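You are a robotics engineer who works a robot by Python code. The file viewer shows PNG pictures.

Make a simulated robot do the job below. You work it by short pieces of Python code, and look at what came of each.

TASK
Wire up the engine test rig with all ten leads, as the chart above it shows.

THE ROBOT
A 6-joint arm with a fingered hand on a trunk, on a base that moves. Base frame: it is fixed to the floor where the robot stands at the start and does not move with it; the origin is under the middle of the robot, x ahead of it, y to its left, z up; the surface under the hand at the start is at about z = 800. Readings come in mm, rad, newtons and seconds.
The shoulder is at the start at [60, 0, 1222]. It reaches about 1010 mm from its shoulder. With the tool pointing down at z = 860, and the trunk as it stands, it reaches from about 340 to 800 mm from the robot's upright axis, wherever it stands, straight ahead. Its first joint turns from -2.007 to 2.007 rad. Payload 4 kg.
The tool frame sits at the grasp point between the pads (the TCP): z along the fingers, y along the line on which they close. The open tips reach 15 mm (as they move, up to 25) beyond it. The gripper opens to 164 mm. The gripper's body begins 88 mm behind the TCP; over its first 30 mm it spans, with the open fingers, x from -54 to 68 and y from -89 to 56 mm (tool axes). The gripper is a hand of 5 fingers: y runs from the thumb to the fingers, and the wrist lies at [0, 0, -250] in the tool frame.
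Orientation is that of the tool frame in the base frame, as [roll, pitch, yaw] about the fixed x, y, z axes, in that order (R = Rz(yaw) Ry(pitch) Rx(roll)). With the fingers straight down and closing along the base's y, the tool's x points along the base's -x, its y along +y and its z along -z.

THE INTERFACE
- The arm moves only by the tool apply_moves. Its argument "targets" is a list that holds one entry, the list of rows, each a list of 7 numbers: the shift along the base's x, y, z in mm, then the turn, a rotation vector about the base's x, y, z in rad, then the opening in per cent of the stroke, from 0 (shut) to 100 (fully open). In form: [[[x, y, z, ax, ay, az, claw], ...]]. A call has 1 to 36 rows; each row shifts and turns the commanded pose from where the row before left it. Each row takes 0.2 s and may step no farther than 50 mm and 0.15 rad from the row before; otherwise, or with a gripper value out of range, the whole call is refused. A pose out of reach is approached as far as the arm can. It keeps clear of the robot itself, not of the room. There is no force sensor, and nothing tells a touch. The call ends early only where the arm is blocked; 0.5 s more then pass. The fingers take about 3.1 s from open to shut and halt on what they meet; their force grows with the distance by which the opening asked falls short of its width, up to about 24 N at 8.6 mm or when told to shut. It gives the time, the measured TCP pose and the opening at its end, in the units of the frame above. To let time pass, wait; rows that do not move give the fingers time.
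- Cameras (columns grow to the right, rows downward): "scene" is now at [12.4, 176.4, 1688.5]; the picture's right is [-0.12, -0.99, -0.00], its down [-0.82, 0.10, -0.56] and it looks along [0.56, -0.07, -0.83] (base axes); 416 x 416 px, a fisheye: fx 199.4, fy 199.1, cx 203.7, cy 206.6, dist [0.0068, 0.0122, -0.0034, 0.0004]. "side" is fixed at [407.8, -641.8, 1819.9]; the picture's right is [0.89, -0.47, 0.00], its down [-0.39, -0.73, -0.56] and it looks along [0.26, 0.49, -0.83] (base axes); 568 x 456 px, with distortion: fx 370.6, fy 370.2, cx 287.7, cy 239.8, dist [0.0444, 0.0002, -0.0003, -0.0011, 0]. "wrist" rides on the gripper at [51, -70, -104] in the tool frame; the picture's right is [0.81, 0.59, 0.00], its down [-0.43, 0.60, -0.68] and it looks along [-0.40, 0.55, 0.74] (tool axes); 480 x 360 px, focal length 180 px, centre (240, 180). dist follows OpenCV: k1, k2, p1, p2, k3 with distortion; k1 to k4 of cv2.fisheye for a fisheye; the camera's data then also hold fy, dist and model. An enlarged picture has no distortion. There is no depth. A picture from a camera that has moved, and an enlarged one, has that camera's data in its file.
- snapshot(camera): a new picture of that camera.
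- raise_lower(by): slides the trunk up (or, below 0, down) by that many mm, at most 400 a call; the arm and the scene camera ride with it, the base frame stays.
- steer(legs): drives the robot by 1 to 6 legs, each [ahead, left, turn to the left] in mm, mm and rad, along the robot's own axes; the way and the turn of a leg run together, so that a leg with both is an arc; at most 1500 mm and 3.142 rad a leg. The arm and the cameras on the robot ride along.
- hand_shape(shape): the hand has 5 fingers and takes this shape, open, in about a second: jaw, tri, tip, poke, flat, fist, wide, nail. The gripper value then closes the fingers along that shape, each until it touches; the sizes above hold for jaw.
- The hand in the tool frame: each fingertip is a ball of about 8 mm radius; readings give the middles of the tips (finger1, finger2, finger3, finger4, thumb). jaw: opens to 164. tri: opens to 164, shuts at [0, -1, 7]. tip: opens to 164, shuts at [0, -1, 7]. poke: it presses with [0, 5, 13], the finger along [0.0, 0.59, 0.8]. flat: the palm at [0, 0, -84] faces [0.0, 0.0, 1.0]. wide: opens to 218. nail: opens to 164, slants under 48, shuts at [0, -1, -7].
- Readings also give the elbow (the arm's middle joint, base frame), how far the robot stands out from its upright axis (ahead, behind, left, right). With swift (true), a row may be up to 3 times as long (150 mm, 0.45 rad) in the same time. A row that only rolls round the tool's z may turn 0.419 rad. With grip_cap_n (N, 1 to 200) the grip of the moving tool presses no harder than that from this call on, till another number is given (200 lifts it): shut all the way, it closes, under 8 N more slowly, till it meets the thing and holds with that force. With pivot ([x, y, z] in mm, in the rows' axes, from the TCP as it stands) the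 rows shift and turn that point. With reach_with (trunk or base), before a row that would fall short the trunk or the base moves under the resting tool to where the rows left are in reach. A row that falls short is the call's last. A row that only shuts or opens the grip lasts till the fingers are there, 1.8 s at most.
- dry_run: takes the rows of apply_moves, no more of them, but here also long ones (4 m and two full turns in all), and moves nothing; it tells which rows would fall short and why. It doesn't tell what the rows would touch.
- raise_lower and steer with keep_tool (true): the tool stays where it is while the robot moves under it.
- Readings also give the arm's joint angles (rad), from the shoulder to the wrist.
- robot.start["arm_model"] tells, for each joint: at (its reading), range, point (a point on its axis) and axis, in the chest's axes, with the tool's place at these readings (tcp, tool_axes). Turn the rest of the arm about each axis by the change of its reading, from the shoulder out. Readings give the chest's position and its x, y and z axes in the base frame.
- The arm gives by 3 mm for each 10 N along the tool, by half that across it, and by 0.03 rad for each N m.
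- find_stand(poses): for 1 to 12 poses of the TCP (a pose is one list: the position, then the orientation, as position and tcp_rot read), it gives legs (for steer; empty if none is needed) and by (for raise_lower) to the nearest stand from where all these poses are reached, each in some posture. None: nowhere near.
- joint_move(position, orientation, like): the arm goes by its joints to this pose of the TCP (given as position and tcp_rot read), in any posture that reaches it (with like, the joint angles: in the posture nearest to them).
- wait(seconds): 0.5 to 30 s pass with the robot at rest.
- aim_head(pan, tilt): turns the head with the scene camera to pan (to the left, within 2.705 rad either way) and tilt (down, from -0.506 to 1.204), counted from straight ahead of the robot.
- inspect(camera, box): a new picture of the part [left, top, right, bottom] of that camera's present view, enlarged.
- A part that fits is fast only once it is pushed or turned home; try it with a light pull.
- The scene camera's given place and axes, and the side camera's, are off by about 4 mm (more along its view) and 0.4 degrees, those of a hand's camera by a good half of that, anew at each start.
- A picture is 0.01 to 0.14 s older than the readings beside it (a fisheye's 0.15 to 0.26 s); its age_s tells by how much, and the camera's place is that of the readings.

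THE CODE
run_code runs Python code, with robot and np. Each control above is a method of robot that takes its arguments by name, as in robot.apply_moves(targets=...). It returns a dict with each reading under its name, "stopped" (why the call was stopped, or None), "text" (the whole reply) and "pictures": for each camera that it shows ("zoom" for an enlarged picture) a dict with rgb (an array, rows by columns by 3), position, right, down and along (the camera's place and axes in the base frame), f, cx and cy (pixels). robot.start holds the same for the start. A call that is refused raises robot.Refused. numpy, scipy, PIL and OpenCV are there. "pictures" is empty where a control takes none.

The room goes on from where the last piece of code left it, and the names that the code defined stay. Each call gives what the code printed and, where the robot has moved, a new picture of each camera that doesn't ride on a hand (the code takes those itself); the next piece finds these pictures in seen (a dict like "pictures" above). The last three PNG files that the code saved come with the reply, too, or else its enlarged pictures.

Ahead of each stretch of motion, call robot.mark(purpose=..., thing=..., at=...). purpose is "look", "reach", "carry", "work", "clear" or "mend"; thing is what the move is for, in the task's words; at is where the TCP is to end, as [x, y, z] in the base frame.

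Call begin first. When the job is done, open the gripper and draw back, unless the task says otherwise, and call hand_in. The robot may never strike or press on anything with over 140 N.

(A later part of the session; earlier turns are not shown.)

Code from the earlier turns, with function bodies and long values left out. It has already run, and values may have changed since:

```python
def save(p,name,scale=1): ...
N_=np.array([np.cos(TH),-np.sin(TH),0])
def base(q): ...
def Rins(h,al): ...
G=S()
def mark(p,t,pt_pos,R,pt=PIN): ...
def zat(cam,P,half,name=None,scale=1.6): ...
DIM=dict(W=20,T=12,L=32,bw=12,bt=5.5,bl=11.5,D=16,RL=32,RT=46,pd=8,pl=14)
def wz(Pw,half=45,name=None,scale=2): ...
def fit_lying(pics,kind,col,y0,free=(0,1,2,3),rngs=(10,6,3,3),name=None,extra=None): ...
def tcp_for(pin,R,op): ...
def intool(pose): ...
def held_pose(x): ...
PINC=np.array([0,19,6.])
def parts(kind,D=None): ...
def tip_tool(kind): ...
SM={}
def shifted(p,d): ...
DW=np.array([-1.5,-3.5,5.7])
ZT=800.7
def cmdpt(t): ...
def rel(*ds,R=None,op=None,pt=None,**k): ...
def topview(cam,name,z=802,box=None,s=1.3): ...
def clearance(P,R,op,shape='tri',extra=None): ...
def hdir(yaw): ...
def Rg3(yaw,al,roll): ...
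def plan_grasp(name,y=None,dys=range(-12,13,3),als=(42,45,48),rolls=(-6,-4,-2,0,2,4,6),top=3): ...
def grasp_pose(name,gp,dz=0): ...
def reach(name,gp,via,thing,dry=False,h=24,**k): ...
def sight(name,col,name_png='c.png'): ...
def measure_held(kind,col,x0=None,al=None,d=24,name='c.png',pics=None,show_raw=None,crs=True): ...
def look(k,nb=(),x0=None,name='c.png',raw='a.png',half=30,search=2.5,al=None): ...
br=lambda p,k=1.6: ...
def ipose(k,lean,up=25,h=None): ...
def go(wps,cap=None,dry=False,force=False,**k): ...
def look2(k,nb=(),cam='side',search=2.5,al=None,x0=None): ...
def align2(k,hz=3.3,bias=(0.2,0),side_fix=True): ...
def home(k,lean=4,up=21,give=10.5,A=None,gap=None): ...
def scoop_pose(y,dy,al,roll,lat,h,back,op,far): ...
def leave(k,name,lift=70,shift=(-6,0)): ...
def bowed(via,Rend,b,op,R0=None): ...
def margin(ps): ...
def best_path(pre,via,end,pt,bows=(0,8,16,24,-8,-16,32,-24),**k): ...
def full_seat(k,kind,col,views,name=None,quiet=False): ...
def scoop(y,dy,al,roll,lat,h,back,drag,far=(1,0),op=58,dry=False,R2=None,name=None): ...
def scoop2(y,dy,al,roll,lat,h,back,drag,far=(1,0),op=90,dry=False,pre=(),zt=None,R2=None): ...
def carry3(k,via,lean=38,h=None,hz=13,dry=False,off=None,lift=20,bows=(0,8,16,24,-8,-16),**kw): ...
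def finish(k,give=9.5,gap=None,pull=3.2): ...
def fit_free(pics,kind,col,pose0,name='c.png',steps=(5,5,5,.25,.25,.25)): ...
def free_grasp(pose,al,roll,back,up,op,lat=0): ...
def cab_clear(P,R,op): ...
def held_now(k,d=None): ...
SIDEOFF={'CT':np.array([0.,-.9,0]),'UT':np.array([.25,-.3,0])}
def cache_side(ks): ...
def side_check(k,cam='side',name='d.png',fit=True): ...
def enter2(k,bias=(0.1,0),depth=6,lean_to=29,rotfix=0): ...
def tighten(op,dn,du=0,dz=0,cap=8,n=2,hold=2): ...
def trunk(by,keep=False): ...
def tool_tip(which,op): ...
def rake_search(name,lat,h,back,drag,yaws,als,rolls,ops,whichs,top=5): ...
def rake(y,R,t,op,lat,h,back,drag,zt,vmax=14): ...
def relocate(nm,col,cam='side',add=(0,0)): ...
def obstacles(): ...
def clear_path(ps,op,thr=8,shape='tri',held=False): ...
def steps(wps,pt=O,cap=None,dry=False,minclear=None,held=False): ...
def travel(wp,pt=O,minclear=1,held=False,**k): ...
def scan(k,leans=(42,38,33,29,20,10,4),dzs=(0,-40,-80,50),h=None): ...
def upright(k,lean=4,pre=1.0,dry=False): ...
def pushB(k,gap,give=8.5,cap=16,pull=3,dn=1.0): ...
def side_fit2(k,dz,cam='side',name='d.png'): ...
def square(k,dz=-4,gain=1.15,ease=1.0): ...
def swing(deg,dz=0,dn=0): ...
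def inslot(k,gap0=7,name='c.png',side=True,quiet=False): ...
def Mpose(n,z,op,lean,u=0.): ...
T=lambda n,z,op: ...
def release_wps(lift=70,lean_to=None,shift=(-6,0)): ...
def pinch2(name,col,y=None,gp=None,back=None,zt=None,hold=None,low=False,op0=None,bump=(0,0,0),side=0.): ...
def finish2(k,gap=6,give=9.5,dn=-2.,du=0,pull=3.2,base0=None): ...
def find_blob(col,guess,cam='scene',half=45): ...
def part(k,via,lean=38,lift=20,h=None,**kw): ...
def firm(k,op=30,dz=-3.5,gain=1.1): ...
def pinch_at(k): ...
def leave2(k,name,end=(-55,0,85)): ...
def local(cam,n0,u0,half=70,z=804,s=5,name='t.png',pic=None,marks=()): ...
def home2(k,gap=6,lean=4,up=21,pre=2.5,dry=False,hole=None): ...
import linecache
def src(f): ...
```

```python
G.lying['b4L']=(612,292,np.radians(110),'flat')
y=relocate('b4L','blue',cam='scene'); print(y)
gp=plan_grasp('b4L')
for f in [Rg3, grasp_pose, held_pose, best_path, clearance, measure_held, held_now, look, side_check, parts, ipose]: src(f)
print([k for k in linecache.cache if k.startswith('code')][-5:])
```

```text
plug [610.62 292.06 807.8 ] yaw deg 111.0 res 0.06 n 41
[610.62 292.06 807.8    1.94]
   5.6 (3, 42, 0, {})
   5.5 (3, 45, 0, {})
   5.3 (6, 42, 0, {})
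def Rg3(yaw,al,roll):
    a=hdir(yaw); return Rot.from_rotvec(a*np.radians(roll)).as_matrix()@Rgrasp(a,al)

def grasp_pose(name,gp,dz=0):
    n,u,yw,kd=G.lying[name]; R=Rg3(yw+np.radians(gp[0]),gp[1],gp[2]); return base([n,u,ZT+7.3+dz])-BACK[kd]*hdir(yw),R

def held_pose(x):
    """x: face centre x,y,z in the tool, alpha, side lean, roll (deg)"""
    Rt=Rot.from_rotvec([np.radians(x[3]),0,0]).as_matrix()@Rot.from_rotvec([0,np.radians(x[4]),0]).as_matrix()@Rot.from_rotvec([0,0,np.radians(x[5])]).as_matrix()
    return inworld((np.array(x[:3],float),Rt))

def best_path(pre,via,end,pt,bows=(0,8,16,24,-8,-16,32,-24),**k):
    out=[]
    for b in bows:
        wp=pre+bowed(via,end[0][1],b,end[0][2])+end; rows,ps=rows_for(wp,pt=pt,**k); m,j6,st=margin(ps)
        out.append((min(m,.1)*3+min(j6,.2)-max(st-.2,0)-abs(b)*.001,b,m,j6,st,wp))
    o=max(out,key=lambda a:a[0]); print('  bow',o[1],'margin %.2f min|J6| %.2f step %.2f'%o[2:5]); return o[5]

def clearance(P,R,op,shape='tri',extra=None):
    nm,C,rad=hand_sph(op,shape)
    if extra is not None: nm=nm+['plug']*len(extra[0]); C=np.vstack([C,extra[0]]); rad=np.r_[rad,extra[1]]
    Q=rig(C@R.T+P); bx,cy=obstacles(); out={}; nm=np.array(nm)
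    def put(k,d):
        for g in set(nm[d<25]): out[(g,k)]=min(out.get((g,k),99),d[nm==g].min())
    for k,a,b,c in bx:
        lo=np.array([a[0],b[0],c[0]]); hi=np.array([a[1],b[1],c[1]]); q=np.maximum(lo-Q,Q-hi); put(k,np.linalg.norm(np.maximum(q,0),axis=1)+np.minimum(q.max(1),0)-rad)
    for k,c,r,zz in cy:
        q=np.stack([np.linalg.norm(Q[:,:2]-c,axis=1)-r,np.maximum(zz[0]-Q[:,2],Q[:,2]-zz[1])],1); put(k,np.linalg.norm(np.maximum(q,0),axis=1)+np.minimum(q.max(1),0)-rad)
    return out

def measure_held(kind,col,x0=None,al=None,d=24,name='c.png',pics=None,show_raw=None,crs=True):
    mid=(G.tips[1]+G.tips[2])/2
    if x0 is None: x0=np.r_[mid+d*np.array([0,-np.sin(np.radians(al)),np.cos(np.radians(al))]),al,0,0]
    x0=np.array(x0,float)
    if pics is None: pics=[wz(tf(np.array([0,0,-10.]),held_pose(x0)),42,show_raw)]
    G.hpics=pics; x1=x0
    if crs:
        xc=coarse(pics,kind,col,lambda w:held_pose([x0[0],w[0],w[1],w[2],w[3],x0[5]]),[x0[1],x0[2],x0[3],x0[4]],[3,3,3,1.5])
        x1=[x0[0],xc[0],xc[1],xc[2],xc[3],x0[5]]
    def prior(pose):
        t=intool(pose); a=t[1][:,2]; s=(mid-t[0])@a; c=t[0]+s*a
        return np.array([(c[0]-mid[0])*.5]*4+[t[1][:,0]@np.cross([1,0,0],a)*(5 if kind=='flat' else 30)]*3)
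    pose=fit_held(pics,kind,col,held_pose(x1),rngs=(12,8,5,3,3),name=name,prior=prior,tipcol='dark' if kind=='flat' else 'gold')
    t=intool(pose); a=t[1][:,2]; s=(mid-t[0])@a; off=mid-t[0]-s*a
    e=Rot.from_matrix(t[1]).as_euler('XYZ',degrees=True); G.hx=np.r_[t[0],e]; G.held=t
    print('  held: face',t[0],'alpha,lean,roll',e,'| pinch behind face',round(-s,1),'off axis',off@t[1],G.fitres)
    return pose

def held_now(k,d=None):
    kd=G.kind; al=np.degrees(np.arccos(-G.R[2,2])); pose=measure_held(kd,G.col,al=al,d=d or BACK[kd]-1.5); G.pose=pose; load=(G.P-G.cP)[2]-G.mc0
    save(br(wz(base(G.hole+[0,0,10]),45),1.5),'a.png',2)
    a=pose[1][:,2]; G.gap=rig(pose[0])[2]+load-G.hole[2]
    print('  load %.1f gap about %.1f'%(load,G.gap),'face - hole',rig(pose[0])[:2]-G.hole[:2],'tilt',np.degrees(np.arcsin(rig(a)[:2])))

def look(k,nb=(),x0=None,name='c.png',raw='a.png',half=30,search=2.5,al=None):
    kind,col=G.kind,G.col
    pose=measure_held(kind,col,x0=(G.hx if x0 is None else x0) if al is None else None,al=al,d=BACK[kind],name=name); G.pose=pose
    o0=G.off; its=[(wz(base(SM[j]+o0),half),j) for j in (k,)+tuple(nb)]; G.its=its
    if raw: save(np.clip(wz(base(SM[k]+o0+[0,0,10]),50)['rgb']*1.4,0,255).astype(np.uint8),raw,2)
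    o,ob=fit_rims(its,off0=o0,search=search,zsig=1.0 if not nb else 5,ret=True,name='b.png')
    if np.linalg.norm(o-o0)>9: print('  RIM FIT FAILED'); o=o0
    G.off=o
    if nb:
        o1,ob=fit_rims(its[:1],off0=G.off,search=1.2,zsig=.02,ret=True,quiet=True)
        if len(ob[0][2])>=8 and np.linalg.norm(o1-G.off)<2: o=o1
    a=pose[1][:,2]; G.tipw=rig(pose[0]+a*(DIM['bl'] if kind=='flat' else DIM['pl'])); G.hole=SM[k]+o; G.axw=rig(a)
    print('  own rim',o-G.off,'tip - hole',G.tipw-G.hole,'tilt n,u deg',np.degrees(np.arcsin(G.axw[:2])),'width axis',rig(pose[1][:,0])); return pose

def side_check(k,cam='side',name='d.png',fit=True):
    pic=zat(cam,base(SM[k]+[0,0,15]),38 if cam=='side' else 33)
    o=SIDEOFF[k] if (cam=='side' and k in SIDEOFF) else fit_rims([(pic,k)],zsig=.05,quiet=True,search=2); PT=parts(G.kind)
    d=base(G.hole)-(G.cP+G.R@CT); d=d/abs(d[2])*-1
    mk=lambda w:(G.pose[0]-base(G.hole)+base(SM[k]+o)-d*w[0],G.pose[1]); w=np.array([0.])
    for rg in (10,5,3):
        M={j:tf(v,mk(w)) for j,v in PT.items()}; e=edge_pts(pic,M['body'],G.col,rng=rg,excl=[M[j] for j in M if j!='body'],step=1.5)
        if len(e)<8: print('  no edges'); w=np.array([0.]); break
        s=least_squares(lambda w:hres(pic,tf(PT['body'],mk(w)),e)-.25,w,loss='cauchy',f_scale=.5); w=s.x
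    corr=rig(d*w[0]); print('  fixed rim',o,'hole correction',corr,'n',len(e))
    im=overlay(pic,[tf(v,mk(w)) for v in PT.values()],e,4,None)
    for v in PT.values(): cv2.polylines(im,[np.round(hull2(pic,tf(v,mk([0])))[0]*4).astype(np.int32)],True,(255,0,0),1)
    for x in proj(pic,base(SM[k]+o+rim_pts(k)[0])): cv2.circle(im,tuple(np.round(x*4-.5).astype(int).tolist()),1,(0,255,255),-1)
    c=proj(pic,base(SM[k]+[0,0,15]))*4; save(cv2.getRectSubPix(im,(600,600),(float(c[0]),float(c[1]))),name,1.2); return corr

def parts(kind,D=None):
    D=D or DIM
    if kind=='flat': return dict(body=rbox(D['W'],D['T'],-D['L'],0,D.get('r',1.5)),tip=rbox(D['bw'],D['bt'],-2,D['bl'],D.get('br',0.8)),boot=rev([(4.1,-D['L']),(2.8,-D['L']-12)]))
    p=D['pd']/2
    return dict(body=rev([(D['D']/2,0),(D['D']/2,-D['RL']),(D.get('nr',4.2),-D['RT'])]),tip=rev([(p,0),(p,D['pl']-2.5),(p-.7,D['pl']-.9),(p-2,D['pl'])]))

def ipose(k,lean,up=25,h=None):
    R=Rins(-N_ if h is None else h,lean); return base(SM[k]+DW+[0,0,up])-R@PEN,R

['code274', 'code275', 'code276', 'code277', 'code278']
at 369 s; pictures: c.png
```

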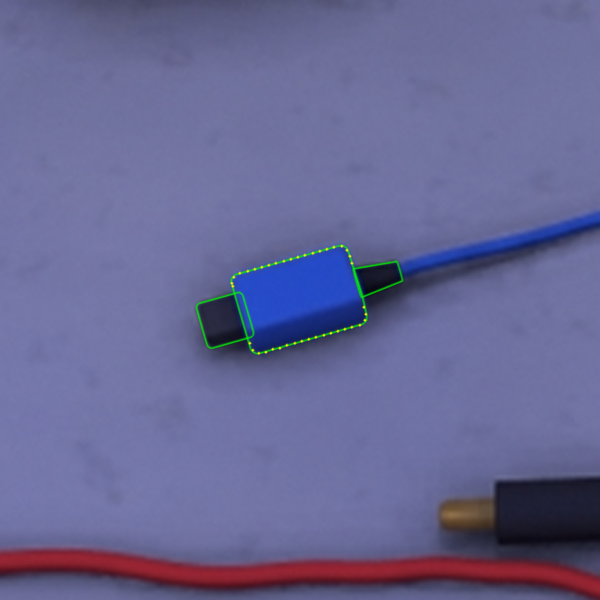

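```python
ks=[k for k in linecache.cache if k.startswith('code')]
gp=(2,42,0)
via=[((722,-215,985),.05),((650,-30,958),.45),((622,185,892),.9)]
ps=reach('b4L',gp,via,G.thing,dry=True); print(G.qs[[0,5,10,-1]])
if not G.problem:
    reach('b4L',gp,via,G.thing); y=sight('b4L','blue'); plan_grasp('b4L',y=(y[0],y[1],y[3],'flat'))
    full_seat('U1','flat','blue',[(shifted(zat('side',base(SM['U1']+[0,0,15]),38),-SIDEOFF['U1']),[])],'d.png');
    zat('side',base([800,-80,900]),80,'s2.png');
```

```text
rows 17 q end [-0.17  0.53  1.96  1.03  1.05  0.77] min|J6| 1.05 max step 0.12
[[ 0.5   0.39  1.64  0.03  1.07 -0.34]
 [ 0.35  0.23  1.86  0.17  1.26  0.1 ]
 [ 0.1   0.33  1.95  0.55  1.24  0.58]
 [-0.17  0.53  1.96  1.03  1.05  0.77]]
  rows 17 q end [-0.17  0.53  1.96  1.03  1.05  0.77] min|J6| 1.05 max step 0.12
  rows 17 q end [-0.17  0.53  1.96  1.03  1.05  0.77] min|J6| 1.05 max step 0.12
t 373.4 stopped None | tcp rig [613.39 281.96 858.1 ] meas-cmd [-0.57  0.06 -0.83] rot [4.8 1.  0.6] w 58.1 q [-0.17  0.53  1.96  1.03  1.05  0.76]
   tips [[112.1, -37.9, -11.0], [22.3, 30.0, 5.8], [-21.6, 30.4, 6.6], [-112.4, -35.5, -10.9], [0.0, -37.6, 6.8]]
  plug [616.19 290.82 810.29] yaw deg 110.6 res 0.16 n 90
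   5.0 (6, 45, 0, {})
   5.0 (9, 42, 0, {})
   4.9 (9, 45, 0, {})
   U1 gap -0.1 n 0.2 u -0.2 tilts 1.5 -1.4 yaw 0.4 0.15 [101]
at 373 s; pictures: scene, side, c.png, d.png, s2.png
```

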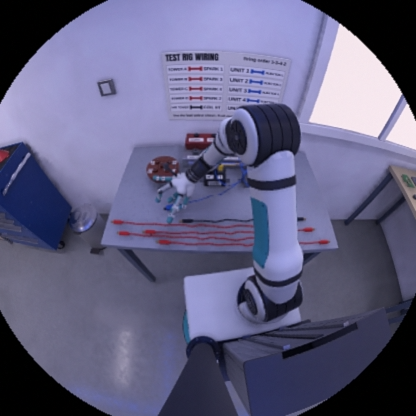

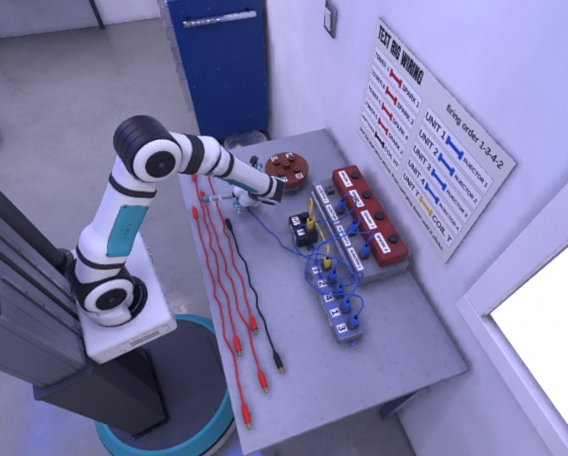

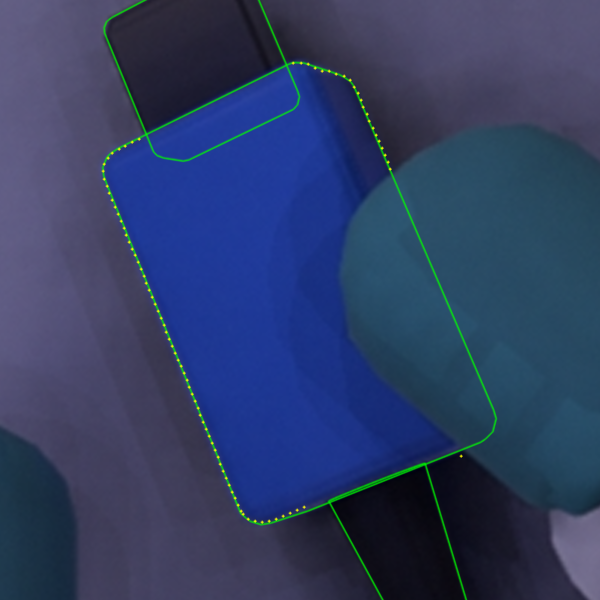

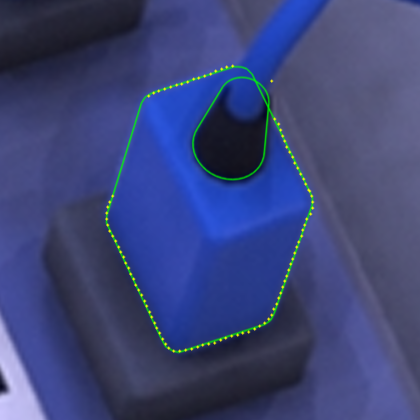

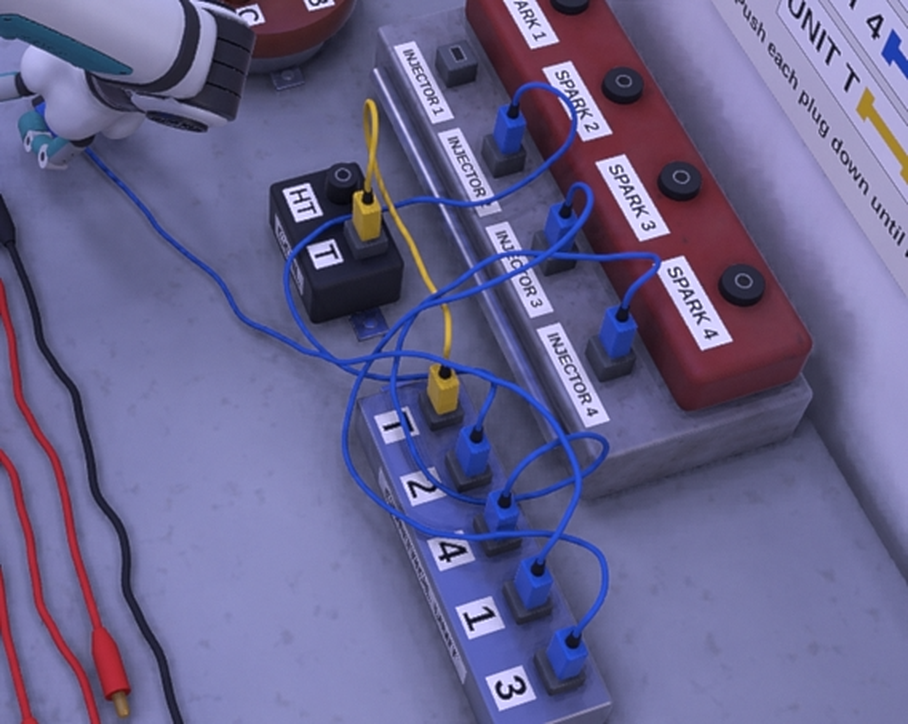

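```python
pic=wz(base([622,275,809]),45); y2=fit_lying([pic],'flat','blue',[y[0],y[1],809,y[3]],free=(0,1,3),rngs=(8,5,3)); print(y2)
ym=(np.array(y)+np.array(y2))/2; G.y=ym
G.target='b4L'
R=Rg3(ym[3]+np.radians(2),42.5,0); pin=base([ym[0],ym[1],ZT+7.3])-25*hdir(ym[3])
print([{'-'.join(k):round(float(v),1) for k,v in clearance(tcp_for(pin,R,op),R,op).items() if v<6} for op in (58,43)])
pinch2('b4L','blue',y=ym,gp=(2,42.5,0),back=25);
scan('I1')
```

```text
plug [615.72 290.93 809.  ] yaw deg 110.6 res 0.19 n 92
[615.72 290.93 809.     1.93]
[{'f3-table': -0.7, 'f2-table': -0.7, 'f1-cap': 1.7}, {'f3-table': -1.1, 'f2-table': -1.1, 'f1-cap': -0.5}]
  near: {'f3-table': (0.3, 0), 'f2-table': (0.3, 0), 'f1-cap': (2.1, 0)}
t 375.6 stopped None | tcp rig [622.13 277.15 830.8 ] meas-cmd [ 1.59 -0.45  0.48] rot [ 3.8  2.7 -1.8] w 35.2 q [-0.16  0.6   1.94  1.04  1.02  0.72]
   tips [[112.1, -35.5, -10.2], [17.9, 22.1, 6.8], [-18.6, 22.3, 8.0], [-112.4, -37.3, -10.2], [0.1, -23.6, 6.5]]
  held: face [ 1.13  2.76 28.38] alpha,lean,roll [42.2   0.05 -0.81] | pinch behind face 28.6 off axis [-1.45  0.28 -0.  ] (np.float64(0.2), 240)
I1 0 42:(-0.94 0.34 1.22) 38:(-0.68 0.40 0.96) 33:(-0.45 0.49 0.74) 29:(-0.33 0.58 0.62) 20:(-0.17 0.80 0.46) 10:(-0.07 1.08 0.36) 4:(-0.02 1.25 0.33)
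I1 -40 42:(-0.78 0.39 1.06) 38:(-0.58 0.46 0.85) 33:(-0.40 0.56 0.67) 29:(-0.30 0.66 0.58) 20:(-0.16 0.88 0.44) 10:(-0.06 1.15 0.36) 4:(-0.02 1.34 0.33)
I1 -80 42:(-0.66 0.45 0.92) 38:(-0.50 0.53 0.76) 33:(-0.35 0.64 0.62) 29:(-0.27 0.74 0.54) 20:(-0.15 0.96 0.42) 10:(-0.06 1.24 0.35) 4:(-0.02 1.43 0.33)
I1 50 42:(-1.19 0.29 1.49) 38:(-0.85 0.33 1.14) 33:(-0.55 0.41 0.84) 29:(-0.39 0.50 0.68) 20:(-0.18 0.72 0.48) 10:(-0.07 0.98 0.37) 4:(-0.02 1.16 0.33)
at 376 s; pictures: scene, side, a.png, c.png
```

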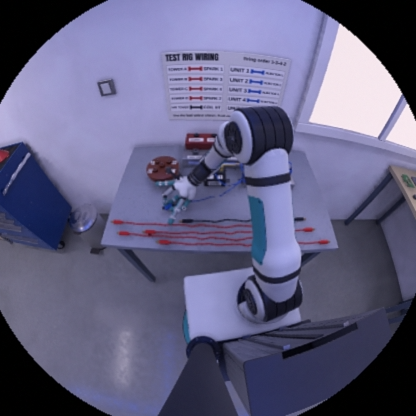

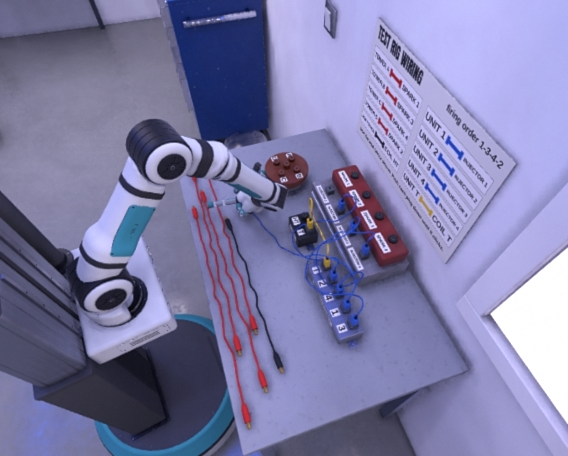

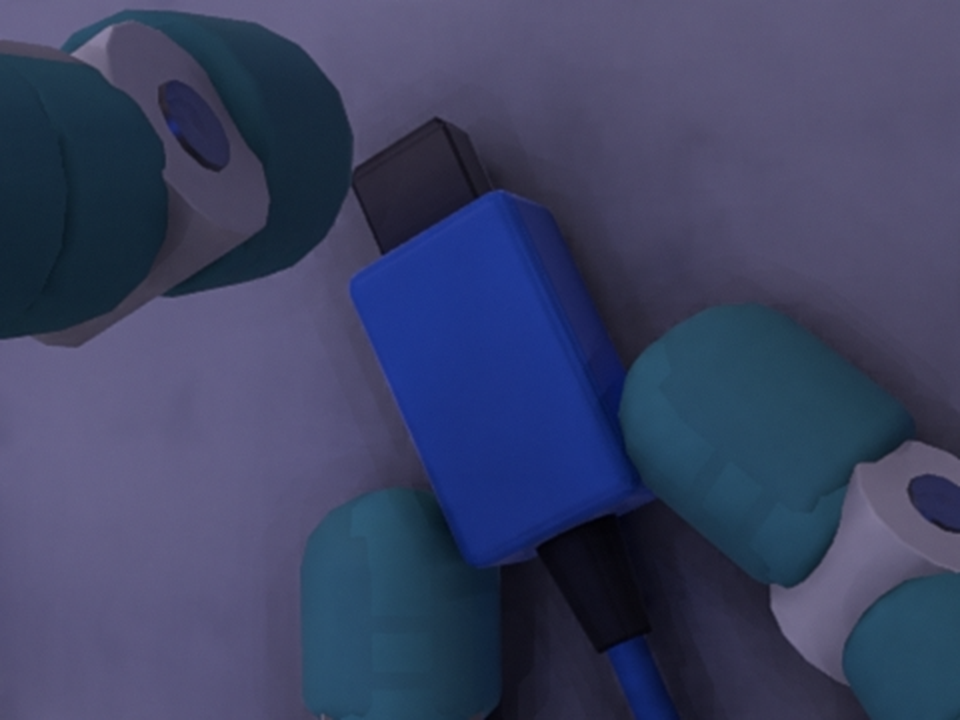

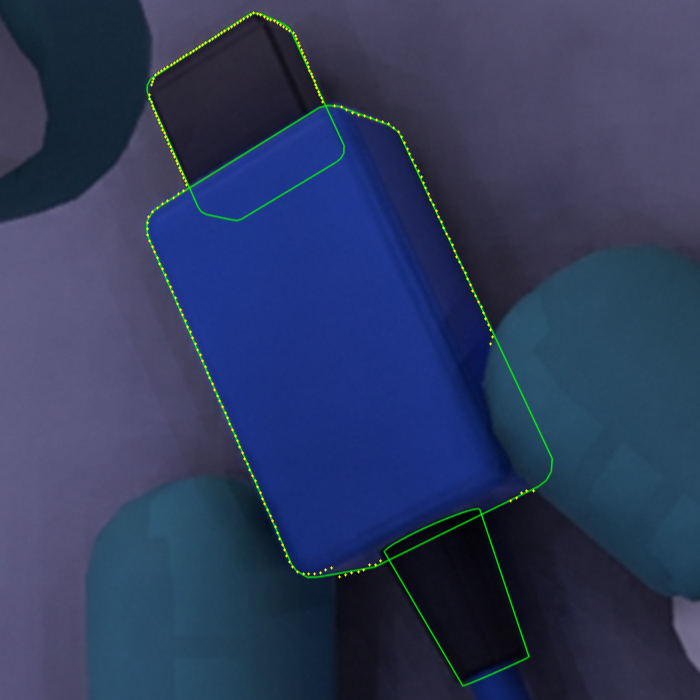

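```python
print(DIM)
mark('carry',G.thing,base(SM['I1']+DW),Rins(-N_,38),tip_tool('flat'))
rel([0,0,1],[0,0,3],pt=PINC,vmax=2,ease=False)
G.held=intool(held_pose(G.hx+[0,-1.2,-1.2,3,0,0]))
part('I1',[((630,292,905),.15),((690,288,1030),.5),((790,282,1085),.8)],lean=38,lift=22)
zat('side',base([800,30,950]),95,'s2.png');
measure_held('flat','blue',x0=G.hx+[0,-1.2,-1.2,3,0,0],show_raw='a.png');
```

```text
{'W': 19.6, 'T': 14.2, 'L': 32.8, 'bw': 12.0, 'bt': 6.8, 'bl': 10.9, 'D': 16, 'RL': 32, 'RT': 46, 'pd': 8, 'pl': 14, 'r': 2, 'br': 1.2}
t 376.4 stopped None | tcp rig [621.96 276.31 834.6 ] meas-cmd [ 1.42 -1.29  0.28] rot [ 3.8  2.7 -1.8] w 36.1 q [-0.16  0.59  1.94  1.04  1.03  0.73]
   tips [[112.6, -37.2, -11.0], [16.0, 21.4, 6.9], [-17.9, 20.9, 7.7], [-111.4, -37.1, -11.3], [0.5, -26.2, 6.0]]
  rows 14 q end [-0.44  0.32  1.39 -0.2   1.07  0.9 ] min|J6| 1.03 max step 0.13
t 379.6 stopped None | tcp rig [ 783.32  279.31 1120.2 ] meas-cmd [1.84 1.8  1.11] rot [0.6 9.1 4.3] w 36.0 q [-0.44  0.32  1.38 -0.19  1.08  0.88]
   tips [[112.6, -37.2, -11.0], [16.0, 21.4, 6.9], [-15.8, 21.3, 6.8], [-111.4, -37.1, -11.3], [0.1, -26.7, 7.3]]
  held: face [ 0.45  0.11 26.54] alpha,lean,roll [47.95  0.06 -0.36] | pinch behind face 29.0 off axis [-0.32 -0.4   0.  ] (np.float64(0.16), 198)
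at 380 s; pictures: scene, side, s2.png, a.png, c.png
```

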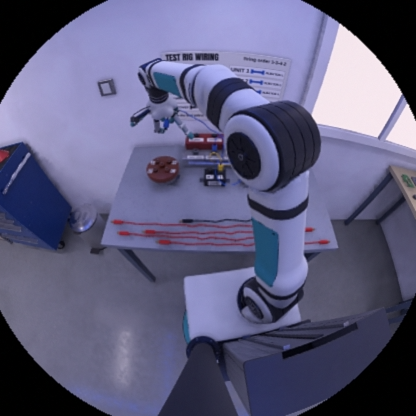

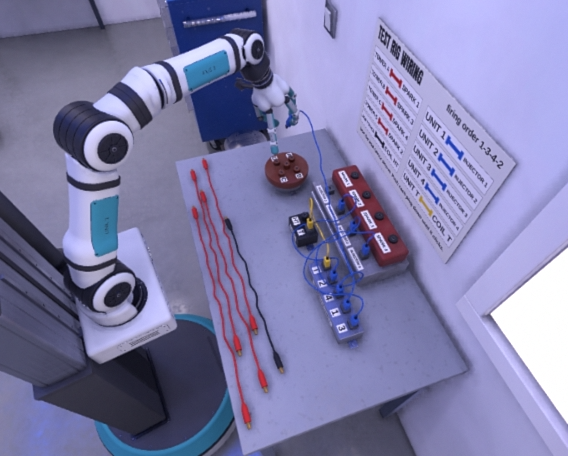

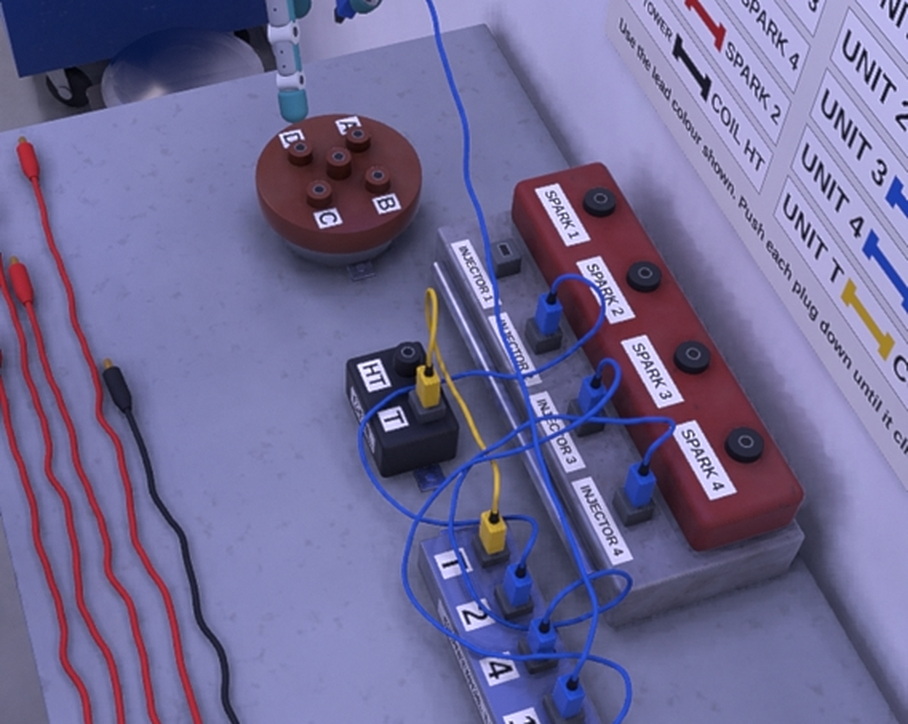

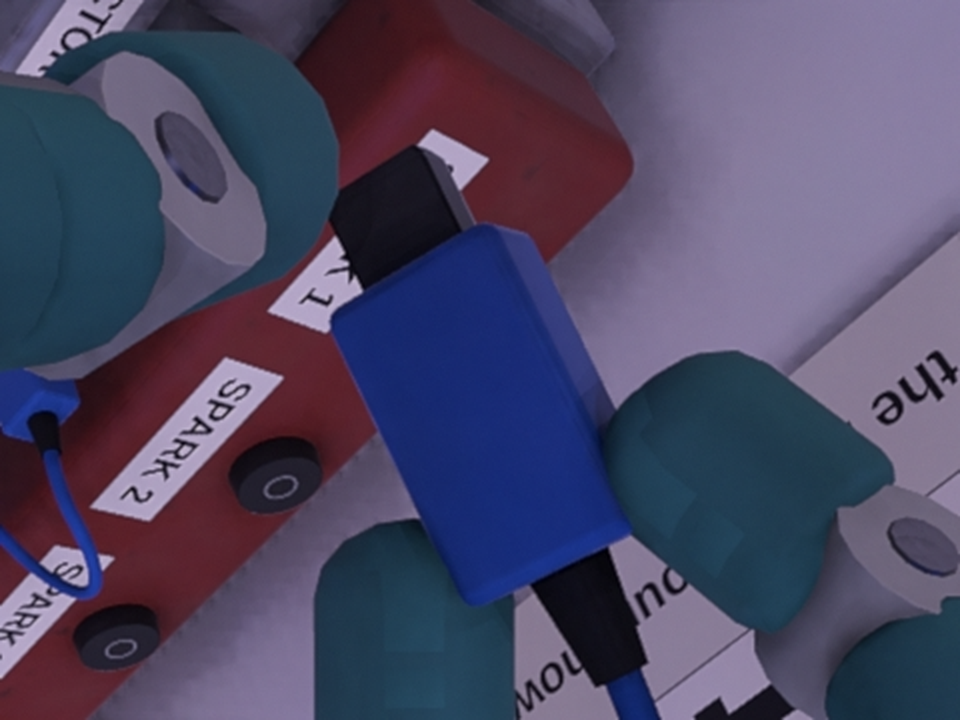

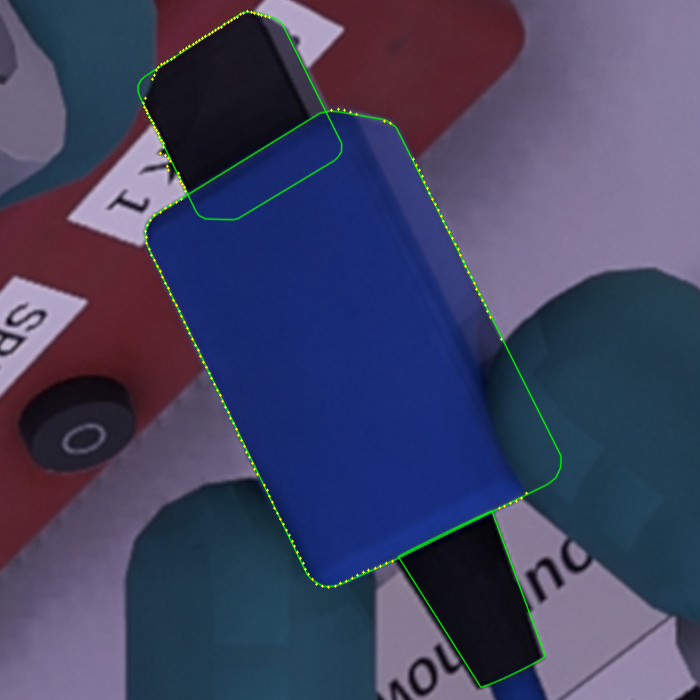

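```python
carry3('I1',[((862,250,1045),.5),((900,195,950),.95)],lean=39,off=(-4.5,-5.5,8.4),lift=0,bows=(0,))
look2('I1',al=48)
```

```text
bow 0 margin 0.37 min|J6| 0.40 step 0.12
  rows 9 q end [-0.26  0.52  1.69 -0.73  0.4   1.02] min|J6| 0.4 max step 0.12
t 382.9 stopped None | tcp rig [892.46 177.81 927.7 ] meas-cmd [1.46 0.01 0.57] rot [1.  7.1 3. ] w 35.4 q [-0.26  0.52  1.68 -0.7   0.4   0.99]
   tips [[112.6, -37.2, -11.0], [14.8, 21.2, 7.3], [-15.0, 21.1, 7.6], [-112.9, -36.6, -10.4], [0.1, -26.7, 7.3]]
  held: face [ 0.02  0.44 26.75] alpha,lean,roll [47.45 -1.26 -4.61] | pinch behind face 28.3 off axis [-0.72 -0.28  0.  ] (np.float64(0.26), 171)
  rims: shift [-4.32 -5.28  8.33] res 0.12 [('I1', 33)]
  own rim [0. 0. 0.] tip - hole [ 0.08 -0.82 12.99] tilt n,u deg [-8.86 -1.29] width axis [-0.08  1.   -0.01]
  fixed rim [0.94 0.7  0.  ] hole correction [ 0.23 -0.09 -0.14] n 53
  => tip - hole [-0.15 -0.74 13.13]
at 383 s; pictures: scene, side, b.png, d.png, a.png
```

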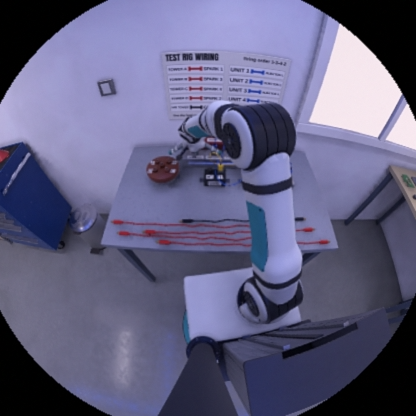

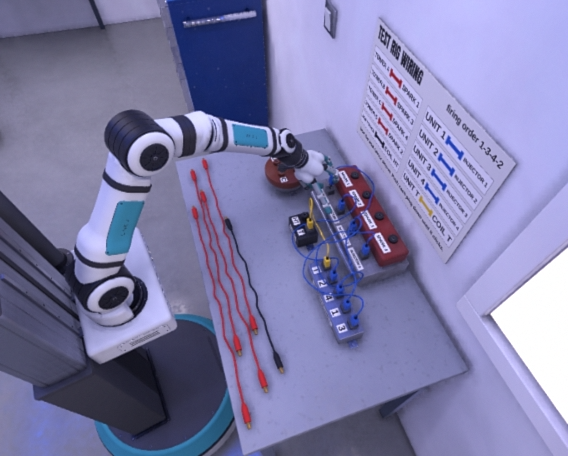

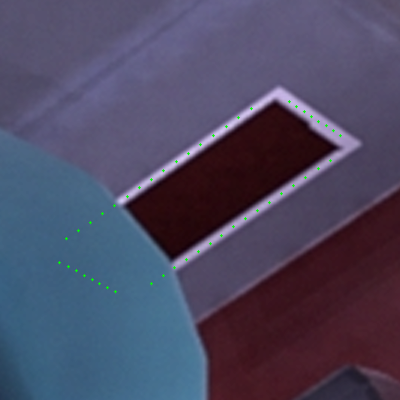

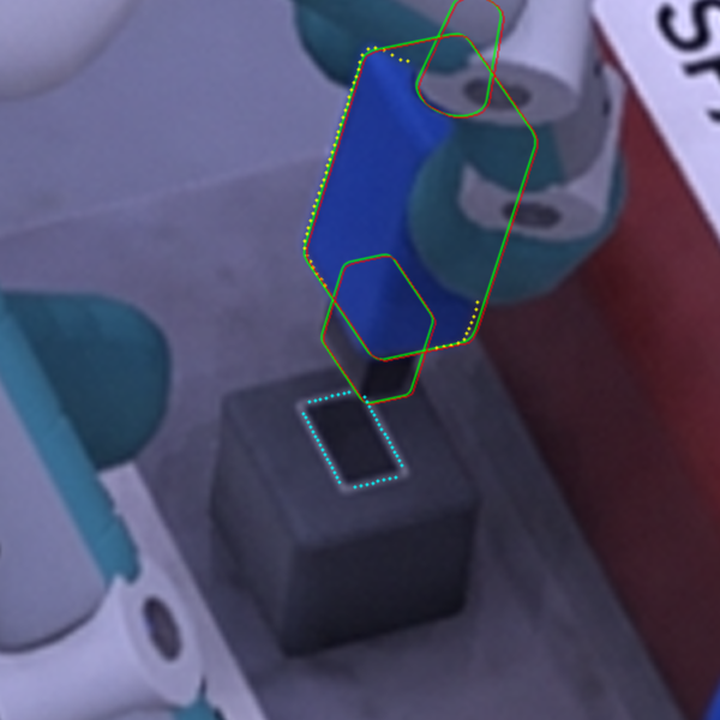

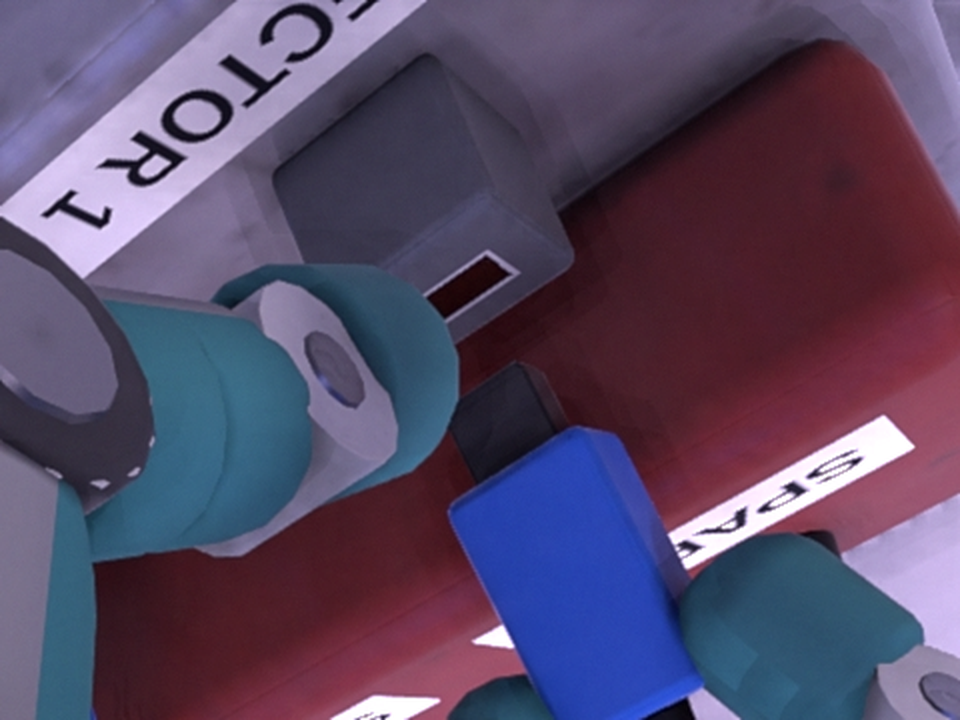

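```python
align2('I1',hz=3)
look2('I1')
zat('side',base([880,100,930]),70,'s2.png');
```

```text
t 384.0 stopped None | tcp rig [892.52 178.73 916.5 ] meas-cmd [ 1.1  -0.71 -0.5 ] rot [2.8 0.4 4.7] w 35.5 q [-0.28  0.54  1.67 -0.8   0.43  1.17]
   tips [[112.6, -37.2, -11.0], [16.1, 21.4, 6.7], [-15.0, 21.1, 7.6], [-112.9, -36.6, -10.4], [0.1, -26.7, 7.3]]
  held: face [ 0.13  0.08 26.24] alpha,lean,roll [48.44 -1.23 -3.91] | pinch behind face 28.5 off axis [-0.18 -0.25  0.  ] (np.float64(0.24), 169)
  rims: shift [-2.78 -5.77  8.24] res 0.13 [('I1', 21)]
  own rim [0. 0. 0.] tip - hole [-1.68  0.65  3.27] tilt n,u deg [-9.52  0.16] width axis [0.01 1.   0.  ]
  fixed rim [0.94 0.7  0.  ] hole correction [-0.95  0.44  0.51] n 44
  => tip - hole [-0.73  0.2   2.75]
at 384 s; pictures: scene, side, d.png, a.png, s2.png
```

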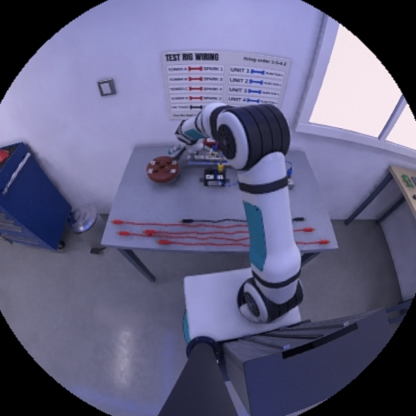

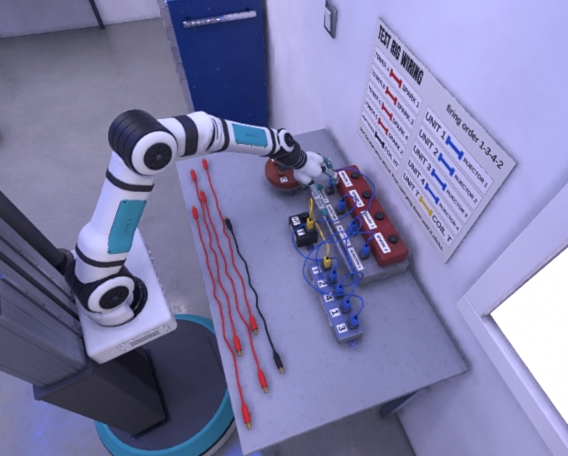

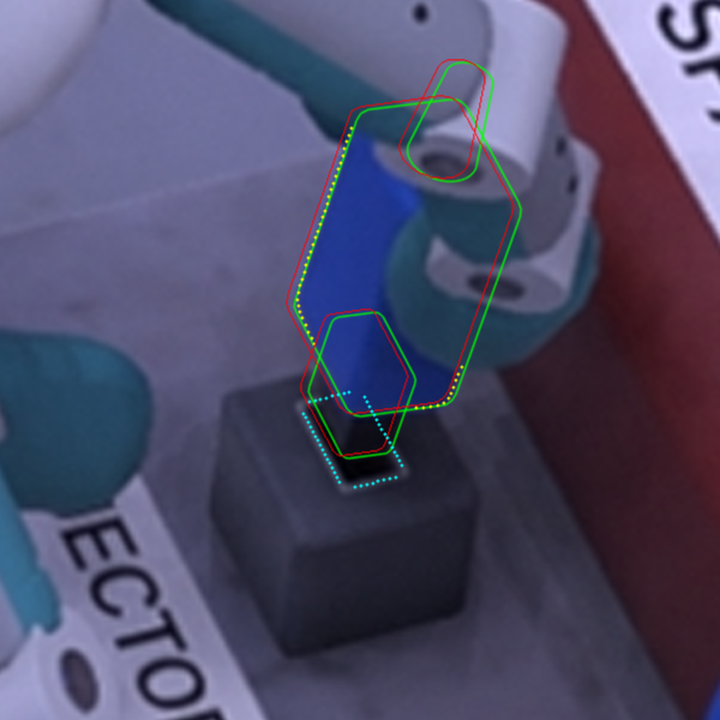

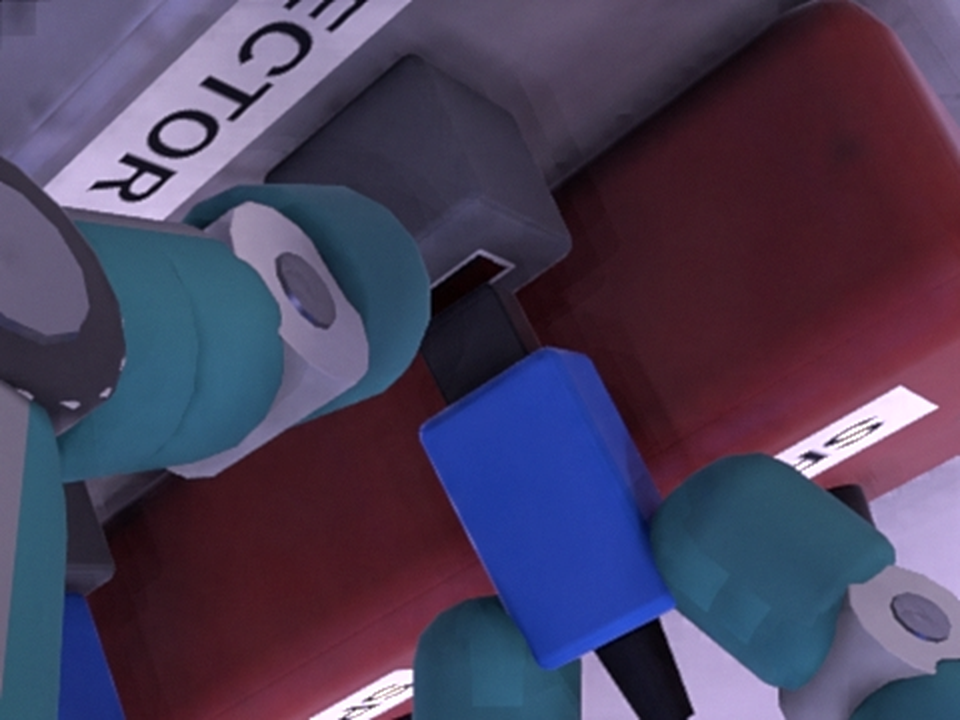

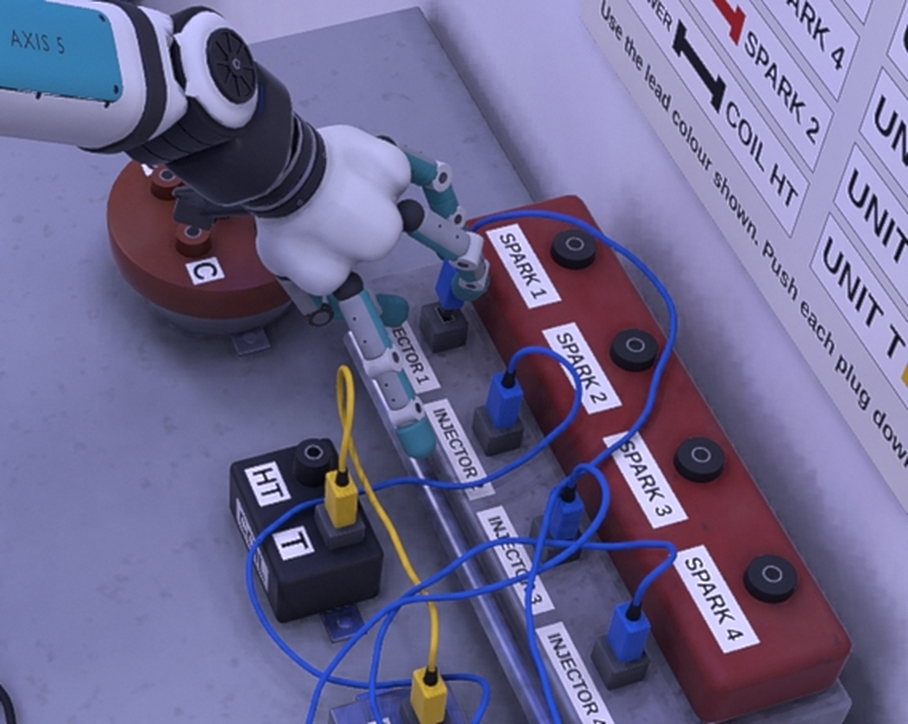

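```python
enter2('I1',bias=(-0.1,0),depth=6.5)
inslot('I1',6)
```

```text
t 385.4 stopped None | tcp rig [885.47 179.15 912.3 ] meas-cmd [ 0.96 -0.19  1.43] rot [ 1.6 -1.   7.9] w 35.7 q [-0.26  0.58  1.55 -0.43  0.59  0.8 ]
   tips [[112.6, -37.2, -11.0], [15.0, 20.8, 7.3], [-15.2, 22.4, 7.3], [-112.9, -36.6, -10.4], [0.1, -26.7, 7.3]]
  held: face [ 0.65  8.95 29.49] alpha,lean,roll [27.53 -1.01 -3.78] | pinch behind face 25.5 off axis [-1.26  0.88  0.  ] (np.float64(0.28), 172)
  load 1.4 gap about 7.7 face - hole [-0.23 -0.13] tilt [ 1.45 -1.41]
  tips in the plug (left, back, above face): [[14.3, 0.1, 25.5], [-15.9, -0.3, 26.1], [2.1, -42.2, 2.4]]
   I1 gap 7.1 n 0.2 u 0.1 top back 0.0 top right -0.6 yaw -0.9 depth 0.3 0.31 [120, 68] rim [-3.9  -5.69  7.62] 27
at 385 s; pictures: scene, side, a.png, b.png, c.png
```

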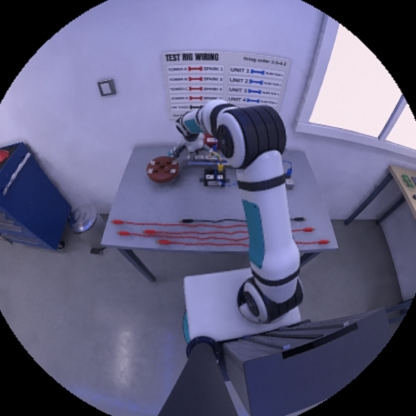

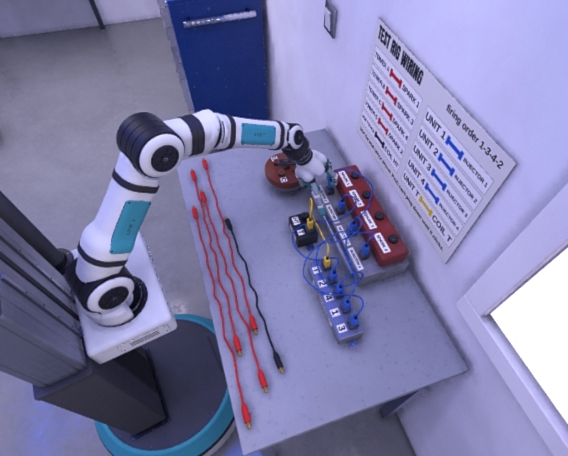

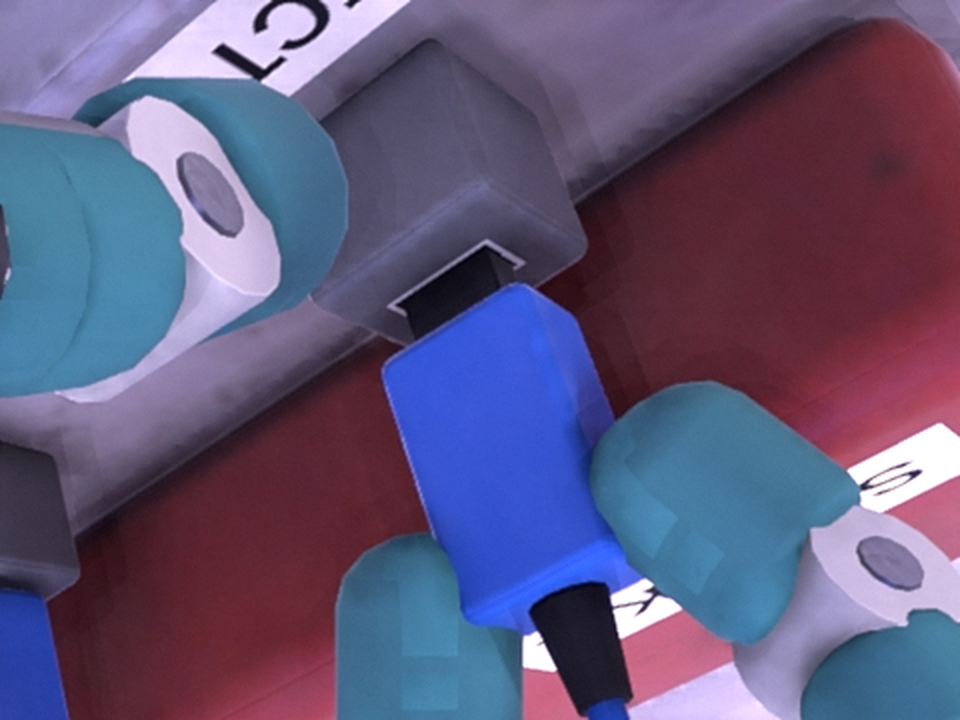

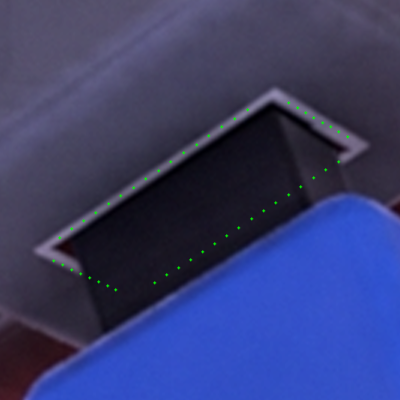

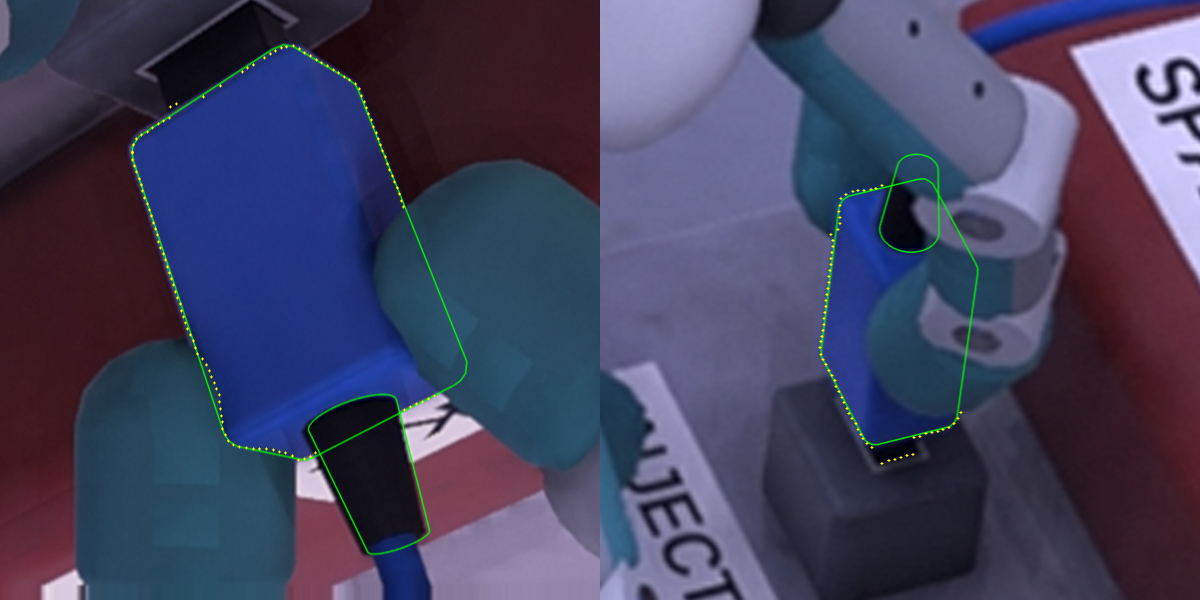

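```python
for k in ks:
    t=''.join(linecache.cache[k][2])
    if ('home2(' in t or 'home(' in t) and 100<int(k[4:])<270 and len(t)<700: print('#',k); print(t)
for ln in (4,7,10):
    print(ln); home2('I1',gap=6,lean=ln,pre=3.5,dry=True); print(G.qs[-1] if hasattr(G,'qs') else '')
```

```text
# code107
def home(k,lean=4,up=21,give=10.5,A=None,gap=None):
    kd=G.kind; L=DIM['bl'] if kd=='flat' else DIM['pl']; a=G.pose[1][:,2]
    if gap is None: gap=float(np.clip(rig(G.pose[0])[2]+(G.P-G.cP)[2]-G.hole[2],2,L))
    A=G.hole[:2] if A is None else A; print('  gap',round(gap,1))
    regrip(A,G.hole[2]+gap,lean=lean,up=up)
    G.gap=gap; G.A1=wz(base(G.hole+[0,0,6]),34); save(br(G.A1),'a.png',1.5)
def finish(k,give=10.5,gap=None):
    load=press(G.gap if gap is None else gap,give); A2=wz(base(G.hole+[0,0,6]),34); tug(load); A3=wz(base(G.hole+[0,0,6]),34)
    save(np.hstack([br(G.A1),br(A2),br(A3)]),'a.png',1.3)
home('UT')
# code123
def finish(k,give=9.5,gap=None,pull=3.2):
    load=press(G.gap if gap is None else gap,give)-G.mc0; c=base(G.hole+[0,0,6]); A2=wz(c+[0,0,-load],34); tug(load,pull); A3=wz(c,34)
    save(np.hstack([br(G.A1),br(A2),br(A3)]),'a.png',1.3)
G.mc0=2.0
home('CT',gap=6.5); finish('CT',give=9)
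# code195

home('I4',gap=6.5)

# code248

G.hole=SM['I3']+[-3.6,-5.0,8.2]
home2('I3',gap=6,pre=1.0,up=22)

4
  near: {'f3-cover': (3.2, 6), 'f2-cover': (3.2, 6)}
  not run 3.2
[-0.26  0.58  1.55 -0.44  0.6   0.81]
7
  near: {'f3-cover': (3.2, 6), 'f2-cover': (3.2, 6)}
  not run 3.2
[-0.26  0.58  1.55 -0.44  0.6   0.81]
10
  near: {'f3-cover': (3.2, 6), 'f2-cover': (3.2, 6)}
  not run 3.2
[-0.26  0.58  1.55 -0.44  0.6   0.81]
at 385 s; pictures: none, as the robot has not moved
```

```python
firm('I1',op=29.5,dz=-3.0,gain=0.5)
inslot('I1',6)
```

```text
t 386.7 stopped None | tcp rig [888.85 179.57 910.9 ] meas-cmd [2.25 0.8  1.85] rot [ 2.2  6.  -2.4] w 30.5 q [-0.26  0.59  1.54 -0.41  0.6   0.78]
   tips [[97.7, -31.9, 0.5], [15.3, 11.4, 4.4], [-14.3, 13.0, 3.6], [-98.5, -32.0, -0.2], [0.6, -14.9, 1.3]]
  load 1.815564489645169
  no rim
  tips in the plug (left, back, above face): [[16.0, -4.3, 23.5], [-13.6, -5.4, 25.9], [3.0, -30.7, 16.4]]
   I1 gap 4.8 n 2.1 u -1.0 top back -5.3 top right 1.1 yaw -0.1 depth -1.1 0.46 [104, 51] rim [-5.91 -4.93  8.02] 11
at 387 s; pictures: scene, side, b.png, c.png
```

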